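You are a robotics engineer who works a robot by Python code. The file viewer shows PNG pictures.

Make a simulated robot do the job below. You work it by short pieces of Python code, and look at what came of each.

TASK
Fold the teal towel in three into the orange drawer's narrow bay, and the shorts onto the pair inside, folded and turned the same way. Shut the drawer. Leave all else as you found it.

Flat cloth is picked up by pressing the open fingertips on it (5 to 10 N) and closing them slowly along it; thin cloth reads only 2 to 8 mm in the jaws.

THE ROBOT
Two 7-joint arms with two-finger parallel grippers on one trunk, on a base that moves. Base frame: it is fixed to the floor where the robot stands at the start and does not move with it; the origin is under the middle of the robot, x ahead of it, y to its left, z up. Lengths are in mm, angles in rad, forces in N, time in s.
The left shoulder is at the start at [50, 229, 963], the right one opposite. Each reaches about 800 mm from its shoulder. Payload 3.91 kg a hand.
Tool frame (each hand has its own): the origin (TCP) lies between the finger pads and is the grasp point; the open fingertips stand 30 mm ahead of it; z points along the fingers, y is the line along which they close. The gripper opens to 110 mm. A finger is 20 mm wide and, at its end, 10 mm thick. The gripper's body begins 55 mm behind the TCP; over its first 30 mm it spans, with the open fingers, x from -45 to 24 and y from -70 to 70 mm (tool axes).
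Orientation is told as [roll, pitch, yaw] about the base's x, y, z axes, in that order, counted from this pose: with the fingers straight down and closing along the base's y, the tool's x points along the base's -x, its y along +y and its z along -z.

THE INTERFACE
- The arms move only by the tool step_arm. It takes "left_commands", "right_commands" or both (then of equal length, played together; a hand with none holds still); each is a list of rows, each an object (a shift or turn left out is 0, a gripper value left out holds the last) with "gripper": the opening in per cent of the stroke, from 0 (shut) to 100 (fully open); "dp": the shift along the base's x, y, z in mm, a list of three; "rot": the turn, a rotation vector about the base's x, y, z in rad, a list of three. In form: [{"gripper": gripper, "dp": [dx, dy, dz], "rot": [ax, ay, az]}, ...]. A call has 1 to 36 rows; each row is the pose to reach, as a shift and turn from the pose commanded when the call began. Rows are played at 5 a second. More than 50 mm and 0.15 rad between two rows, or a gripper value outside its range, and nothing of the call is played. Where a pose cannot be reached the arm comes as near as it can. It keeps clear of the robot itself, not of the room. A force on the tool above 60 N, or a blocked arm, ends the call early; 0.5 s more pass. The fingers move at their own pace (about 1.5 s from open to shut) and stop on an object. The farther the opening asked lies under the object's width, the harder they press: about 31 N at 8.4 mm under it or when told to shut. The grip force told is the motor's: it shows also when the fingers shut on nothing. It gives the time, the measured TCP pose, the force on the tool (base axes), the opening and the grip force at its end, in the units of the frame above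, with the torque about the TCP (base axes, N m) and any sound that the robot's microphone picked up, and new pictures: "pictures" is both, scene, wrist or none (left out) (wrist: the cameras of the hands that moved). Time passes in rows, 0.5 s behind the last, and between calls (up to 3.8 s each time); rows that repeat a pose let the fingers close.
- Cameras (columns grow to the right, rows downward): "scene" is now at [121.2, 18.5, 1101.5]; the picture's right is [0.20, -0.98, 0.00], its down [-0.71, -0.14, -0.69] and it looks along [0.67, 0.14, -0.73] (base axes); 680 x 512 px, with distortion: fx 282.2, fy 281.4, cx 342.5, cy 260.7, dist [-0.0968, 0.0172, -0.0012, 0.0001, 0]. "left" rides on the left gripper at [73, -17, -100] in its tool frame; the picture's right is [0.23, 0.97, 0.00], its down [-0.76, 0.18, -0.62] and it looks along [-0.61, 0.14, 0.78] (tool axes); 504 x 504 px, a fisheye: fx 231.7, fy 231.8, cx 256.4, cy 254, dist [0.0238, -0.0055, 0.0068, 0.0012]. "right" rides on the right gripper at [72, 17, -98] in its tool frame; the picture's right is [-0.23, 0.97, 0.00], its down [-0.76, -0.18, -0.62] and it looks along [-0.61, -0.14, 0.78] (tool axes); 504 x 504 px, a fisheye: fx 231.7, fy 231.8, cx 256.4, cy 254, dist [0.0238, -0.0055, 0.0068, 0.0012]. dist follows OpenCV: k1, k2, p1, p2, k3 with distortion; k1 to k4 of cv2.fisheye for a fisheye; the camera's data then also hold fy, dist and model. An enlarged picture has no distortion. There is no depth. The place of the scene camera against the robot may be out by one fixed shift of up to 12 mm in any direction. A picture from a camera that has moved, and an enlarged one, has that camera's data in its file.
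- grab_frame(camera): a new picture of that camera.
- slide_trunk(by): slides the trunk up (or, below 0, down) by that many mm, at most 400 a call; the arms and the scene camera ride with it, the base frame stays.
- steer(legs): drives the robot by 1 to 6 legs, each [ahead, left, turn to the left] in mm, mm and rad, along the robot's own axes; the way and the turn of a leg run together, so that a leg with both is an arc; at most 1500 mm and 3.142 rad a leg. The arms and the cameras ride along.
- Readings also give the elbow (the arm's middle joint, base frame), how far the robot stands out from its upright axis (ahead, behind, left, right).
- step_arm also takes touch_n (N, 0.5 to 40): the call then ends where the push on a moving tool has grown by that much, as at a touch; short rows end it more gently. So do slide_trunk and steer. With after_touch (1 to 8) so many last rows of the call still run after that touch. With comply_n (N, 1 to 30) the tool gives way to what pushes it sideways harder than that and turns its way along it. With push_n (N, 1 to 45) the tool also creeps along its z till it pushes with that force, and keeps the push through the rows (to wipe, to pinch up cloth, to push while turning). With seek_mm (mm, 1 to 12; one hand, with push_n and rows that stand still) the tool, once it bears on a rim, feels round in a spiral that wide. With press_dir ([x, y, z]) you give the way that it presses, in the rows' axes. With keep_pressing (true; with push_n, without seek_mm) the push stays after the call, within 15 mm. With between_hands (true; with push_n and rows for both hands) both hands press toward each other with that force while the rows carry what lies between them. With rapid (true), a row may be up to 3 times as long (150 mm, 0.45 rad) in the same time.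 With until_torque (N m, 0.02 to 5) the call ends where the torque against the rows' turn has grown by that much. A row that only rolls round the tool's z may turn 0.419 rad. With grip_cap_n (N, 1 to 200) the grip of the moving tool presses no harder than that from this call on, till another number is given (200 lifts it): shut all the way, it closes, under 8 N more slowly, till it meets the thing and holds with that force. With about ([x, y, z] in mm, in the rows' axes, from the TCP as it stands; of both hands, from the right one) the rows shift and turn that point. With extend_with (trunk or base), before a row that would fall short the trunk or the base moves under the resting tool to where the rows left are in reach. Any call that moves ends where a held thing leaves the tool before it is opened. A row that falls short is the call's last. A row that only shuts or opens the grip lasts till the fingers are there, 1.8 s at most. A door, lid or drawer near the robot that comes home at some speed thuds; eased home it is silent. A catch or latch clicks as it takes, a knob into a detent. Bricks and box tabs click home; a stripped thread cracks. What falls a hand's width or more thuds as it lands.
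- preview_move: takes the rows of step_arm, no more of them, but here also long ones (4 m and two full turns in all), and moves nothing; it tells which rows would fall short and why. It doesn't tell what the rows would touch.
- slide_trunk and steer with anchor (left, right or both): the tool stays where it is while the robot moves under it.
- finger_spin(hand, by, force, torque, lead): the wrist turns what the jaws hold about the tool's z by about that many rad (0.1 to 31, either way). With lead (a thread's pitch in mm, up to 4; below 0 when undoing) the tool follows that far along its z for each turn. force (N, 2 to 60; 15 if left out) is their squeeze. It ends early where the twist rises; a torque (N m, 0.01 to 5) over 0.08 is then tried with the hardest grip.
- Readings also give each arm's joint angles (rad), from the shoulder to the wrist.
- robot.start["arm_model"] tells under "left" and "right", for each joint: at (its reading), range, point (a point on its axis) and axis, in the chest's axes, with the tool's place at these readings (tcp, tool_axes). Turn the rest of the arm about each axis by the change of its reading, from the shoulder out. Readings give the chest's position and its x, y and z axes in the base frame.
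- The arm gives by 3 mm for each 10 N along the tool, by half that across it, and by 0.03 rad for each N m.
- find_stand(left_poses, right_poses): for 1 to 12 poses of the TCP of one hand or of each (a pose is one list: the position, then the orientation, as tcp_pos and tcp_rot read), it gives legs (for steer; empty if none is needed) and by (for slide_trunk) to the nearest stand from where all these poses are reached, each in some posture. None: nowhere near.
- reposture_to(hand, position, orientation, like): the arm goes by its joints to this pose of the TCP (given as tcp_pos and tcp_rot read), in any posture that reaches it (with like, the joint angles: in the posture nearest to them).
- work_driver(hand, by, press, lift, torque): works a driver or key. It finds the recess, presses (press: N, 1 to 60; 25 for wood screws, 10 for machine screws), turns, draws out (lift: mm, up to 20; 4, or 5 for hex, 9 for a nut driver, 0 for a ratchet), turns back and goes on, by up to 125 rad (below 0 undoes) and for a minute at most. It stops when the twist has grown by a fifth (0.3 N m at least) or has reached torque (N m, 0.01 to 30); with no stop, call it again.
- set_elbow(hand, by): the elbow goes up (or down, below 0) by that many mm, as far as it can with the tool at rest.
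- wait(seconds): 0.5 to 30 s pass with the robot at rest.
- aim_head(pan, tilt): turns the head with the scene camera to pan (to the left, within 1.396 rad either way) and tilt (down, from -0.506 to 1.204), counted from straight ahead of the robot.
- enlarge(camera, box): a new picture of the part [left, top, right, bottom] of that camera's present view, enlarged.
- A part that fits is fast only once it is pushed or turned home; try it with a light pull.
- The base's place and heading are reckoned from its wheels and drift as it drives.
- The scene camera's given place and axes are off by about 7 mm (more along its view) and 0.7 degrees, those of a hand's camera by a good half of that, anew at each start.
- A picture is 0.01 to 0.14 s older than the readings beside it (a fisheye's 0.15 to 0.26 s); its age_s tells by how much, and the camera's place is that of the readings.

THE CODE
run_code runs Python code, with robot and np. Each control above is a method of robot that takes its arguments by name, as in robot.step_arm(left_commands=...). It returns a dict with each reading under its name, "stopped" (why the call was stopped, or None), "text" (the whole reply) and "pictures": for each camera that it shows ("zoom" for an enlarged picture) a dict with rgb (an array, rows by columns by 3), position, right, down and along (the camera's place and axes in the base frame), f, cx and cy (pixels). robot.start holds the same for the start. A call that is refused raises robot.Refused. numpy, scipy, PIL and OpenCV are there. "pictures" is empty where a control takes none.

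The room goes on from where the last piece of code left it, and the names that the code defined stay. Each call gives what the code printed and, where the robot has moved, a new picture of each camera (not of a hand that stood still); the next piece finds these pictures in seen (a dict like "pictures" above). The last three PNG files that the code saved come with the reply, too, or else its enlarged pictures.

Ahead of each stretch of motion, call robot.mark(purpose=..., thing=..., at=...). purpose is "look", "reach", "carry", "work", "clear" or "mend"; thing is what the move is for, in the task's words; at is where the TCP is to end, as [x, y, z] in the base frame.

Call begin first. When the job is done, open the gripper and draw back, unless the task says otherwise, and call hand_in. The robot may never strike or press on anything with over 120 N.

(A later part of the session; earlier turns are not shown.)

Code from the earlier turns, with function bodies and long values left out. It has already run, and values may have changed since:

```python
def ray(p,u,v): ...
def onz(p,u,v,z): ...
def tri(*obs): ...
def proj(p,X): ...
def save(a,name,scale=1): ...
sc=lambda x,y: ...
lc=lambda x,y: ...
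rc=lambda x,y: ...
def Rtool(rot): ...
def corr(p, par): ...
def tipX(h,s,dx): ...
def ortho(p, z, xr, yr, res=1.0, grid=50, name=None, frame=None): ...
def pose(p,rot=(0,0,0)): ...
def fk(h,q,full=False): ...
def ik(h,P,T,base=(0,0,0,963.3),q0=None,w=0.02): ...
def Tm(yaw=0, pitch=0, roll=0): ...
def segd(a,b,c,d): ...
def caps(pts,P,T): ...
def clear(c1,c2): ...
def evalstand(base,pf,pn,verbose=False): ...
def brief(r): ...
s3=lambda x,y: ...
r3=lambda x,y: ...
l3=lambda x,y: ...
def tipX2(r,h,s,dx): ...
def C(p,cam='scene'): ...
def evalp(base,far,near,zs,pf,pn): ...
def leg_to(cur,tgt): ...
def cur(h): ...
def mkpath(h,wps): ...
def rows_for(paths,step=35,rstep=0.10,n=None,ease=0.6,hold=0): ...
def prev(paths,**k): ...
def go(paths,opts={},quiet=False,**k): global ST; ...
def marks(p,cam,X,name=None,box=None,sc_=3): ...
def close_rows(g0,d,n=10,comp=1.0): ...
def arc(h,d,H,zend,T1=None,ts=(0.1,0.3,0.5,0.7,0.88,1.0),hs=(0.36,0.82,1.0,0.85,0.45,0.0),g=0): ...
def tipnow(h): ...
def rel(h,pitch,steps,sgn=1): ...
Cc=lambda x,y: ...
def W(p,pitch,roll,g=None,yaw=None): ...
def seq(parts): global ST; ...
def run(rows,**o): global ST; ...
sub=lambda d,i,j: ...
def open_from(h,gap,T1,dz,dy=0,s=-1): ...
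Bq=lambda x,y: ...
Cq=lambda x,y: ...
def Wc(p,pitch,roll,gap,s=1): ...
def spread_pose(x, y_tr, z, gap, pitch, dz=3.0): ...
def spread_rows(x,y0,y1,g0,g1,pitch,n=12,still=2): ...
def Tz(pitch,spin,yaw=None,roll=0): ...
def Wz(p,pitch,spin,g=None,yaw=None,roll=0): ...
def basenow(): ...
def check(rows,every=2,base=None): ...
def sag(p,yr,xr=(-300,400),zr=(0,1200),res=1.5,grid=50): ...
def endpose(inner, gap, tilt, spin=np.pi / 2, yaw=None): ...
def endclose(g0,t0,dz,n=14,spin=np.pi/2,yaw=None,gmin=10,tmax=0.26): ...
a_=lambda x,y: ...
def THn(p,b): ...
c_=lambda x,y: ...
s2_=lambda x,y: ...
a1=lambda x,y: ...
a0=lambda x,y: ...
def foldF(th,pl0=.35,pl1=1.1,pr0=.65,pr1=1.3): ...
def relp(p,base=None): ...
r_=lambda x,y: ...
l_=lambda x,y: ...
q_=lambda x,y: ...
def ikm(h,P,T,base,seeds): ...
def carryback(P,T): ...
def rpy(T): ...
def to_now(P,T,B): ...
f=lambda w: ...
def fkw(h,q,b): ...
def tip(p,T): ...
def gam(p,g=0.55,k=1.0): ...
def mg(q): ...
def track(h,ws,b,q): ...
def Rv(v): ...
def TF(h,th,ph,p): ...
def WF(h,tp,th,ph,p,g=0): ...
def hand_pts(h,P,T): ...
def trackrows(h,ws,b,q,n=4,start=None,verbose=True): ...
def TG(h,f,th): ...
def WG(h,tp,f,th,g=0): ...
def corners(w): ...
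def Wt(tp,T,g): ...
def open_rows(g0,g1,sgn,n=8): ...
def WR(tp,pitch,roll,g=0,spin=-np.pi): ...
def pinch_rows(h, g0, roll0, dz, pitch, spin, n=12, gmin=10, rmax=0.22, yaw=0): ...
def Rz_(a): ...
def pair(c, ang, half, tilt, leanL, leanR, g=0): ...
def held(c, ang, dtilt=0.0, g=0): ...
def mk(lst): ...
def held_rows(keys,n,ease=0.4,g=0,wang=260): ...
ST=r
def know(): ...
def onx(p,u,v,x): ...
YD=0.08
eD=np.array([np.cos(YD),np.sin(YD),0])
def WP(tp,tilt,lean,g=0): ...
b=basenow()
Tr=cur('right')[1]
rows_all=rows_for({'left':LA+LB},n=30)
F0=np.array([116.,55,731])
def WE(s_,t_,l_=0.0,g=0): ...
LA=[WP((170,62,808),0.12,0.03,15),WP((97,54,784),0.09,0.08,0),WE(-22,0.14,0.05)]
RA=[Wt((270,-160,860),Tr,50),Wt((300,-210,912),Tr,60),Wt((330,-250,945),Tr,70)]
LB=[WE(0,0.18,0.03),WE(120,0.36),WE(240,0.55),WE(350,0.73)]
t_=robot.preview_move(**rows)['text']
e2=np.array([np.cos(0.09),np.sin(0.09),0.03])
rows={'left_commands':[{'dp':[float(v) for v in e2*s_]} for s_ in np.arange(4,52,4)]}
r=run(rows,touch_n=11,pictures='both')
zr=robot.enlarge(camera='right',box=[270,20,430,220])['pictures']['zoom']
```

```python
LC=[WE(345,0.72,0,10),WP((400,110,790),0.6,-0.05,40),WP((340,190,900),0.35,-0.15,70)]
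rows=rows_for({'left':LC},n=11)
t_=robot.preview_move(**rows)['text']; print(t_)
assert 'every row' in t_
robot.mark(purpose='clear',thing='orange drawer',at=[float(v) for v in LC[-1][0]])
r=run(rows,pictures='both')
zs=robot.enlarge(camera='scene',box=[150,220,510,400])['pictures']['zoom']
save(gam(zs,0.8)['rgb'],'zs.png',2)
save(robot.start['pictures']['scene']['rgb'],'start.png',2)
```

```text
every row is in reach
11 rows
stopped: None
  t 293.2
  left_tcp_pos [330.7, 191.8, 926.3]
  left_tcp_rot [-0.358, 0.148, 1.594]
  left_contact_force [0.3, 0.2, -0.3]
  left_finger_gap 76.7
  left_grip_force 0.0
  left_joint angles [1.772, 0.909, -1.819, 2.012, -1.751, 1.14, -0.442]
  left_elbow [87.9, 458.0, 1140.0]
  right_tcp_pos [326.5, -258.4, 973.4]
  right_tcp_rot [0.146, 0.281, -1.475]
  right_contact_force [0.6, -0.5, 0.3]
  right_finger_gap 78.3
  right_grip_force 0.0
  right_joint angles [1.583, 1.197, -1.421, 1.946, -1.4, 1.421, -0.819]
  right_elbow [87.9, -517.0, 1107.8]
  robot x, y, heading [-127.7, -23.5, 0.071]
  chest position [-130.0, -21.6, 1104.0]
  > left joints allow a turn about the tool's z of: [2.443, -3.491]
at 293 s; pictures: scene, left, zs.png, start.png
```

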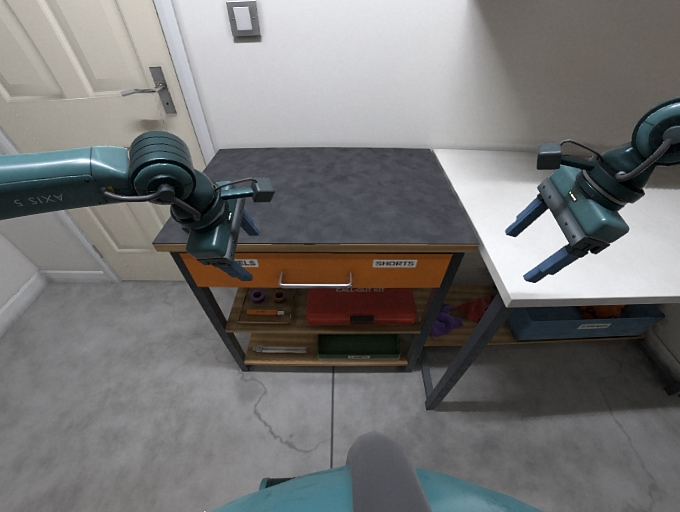

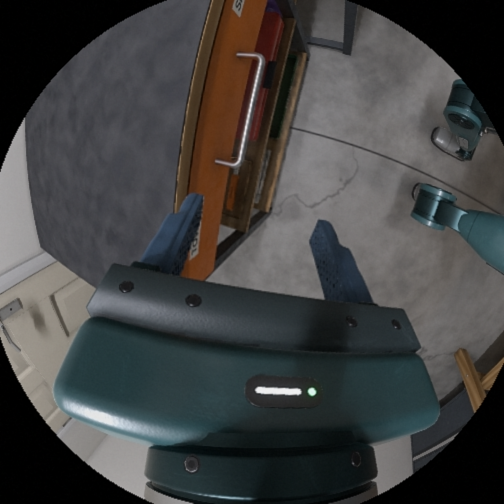

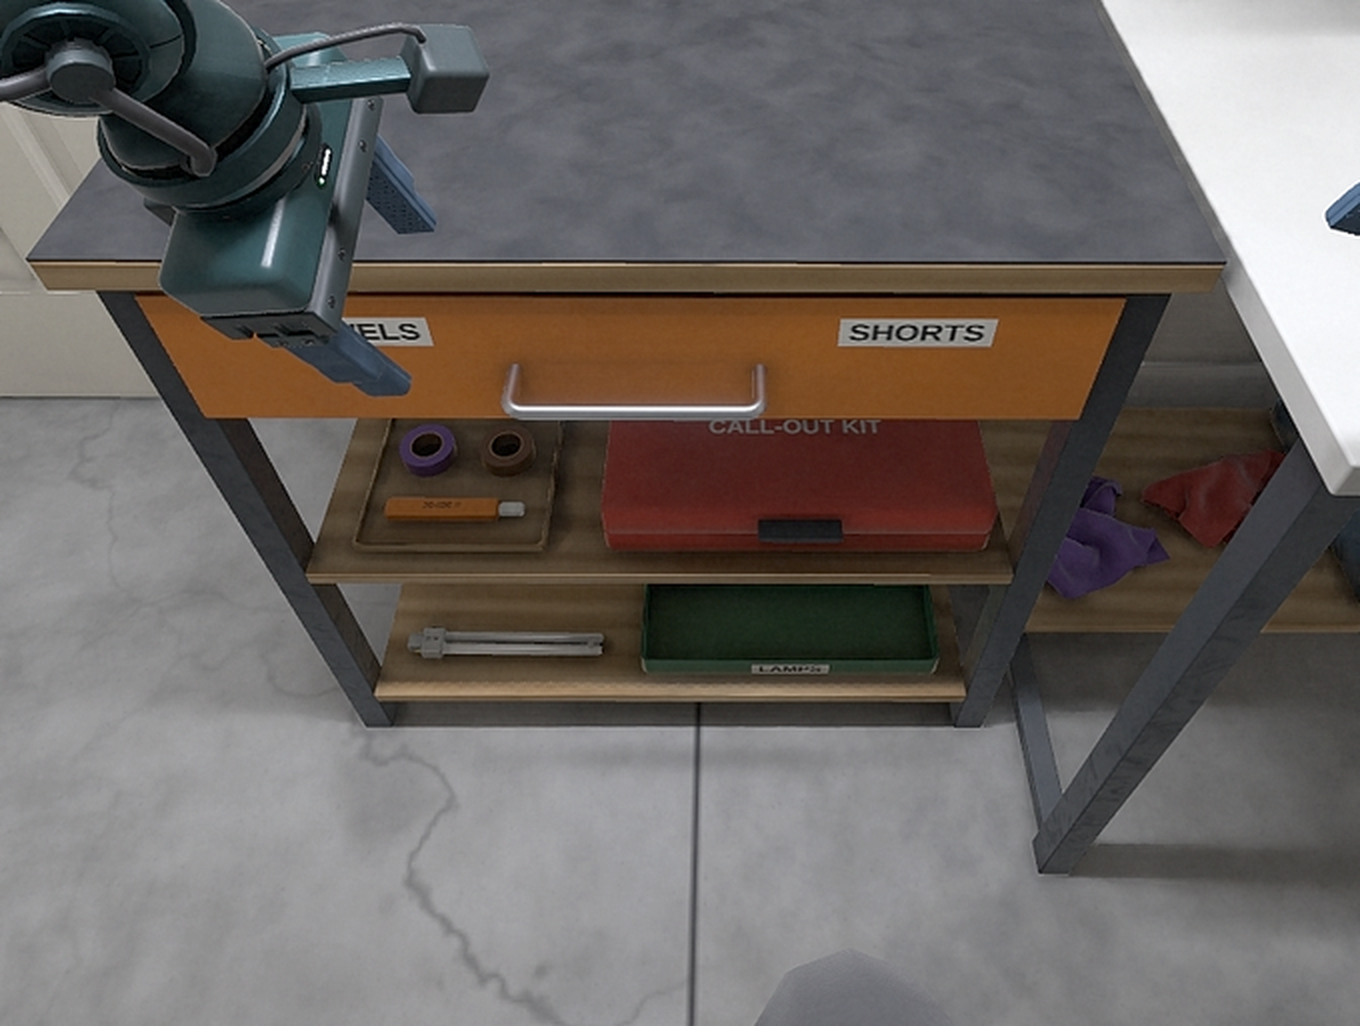

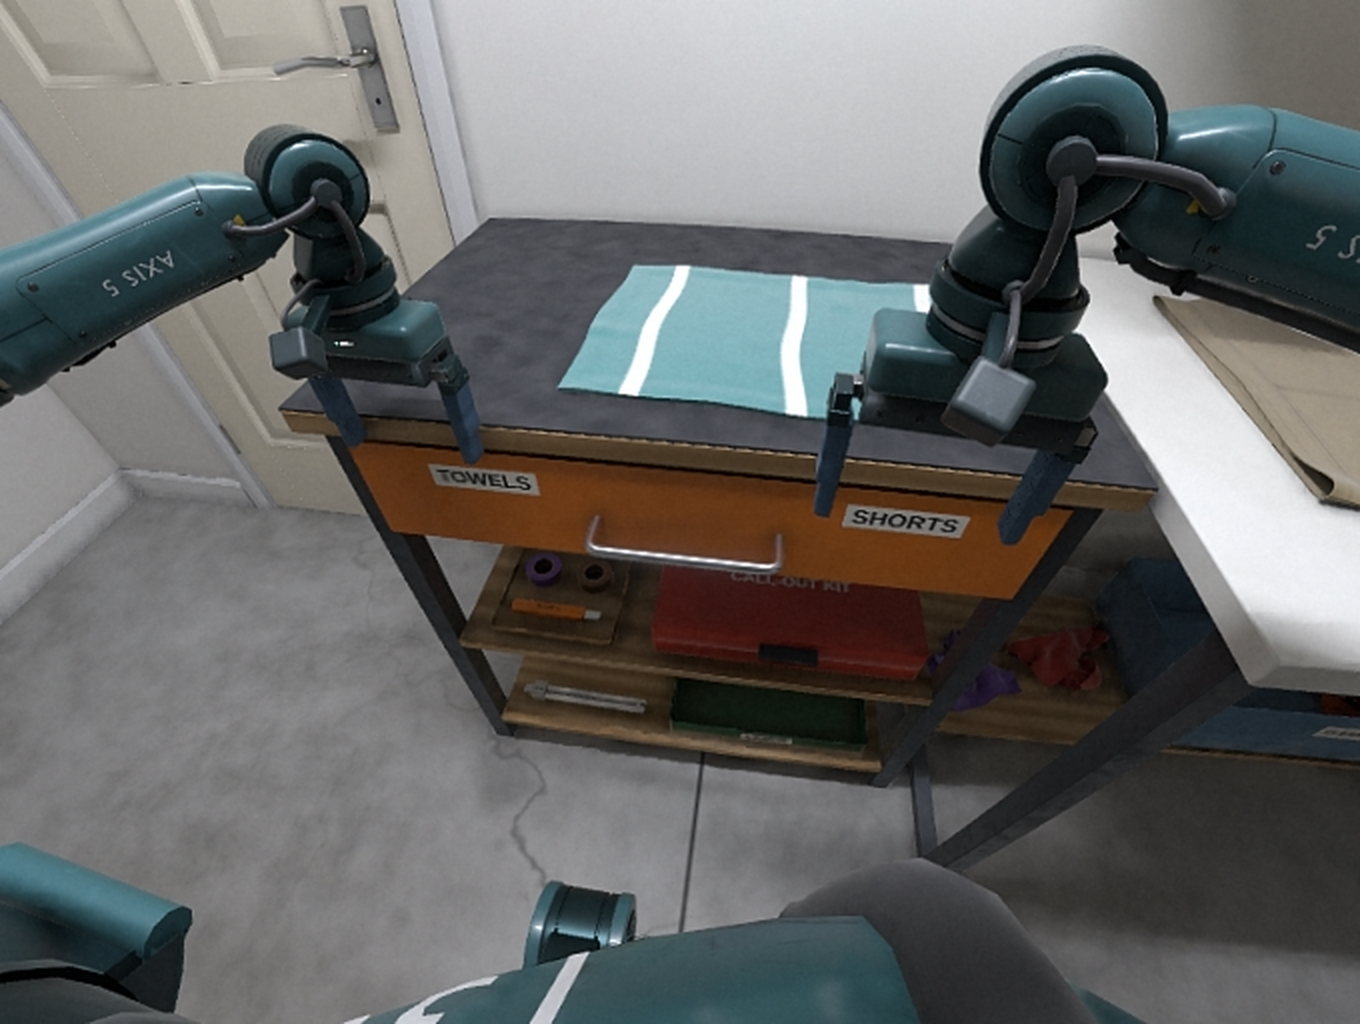

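Request:
hand_in()

```text
Handed in.
```

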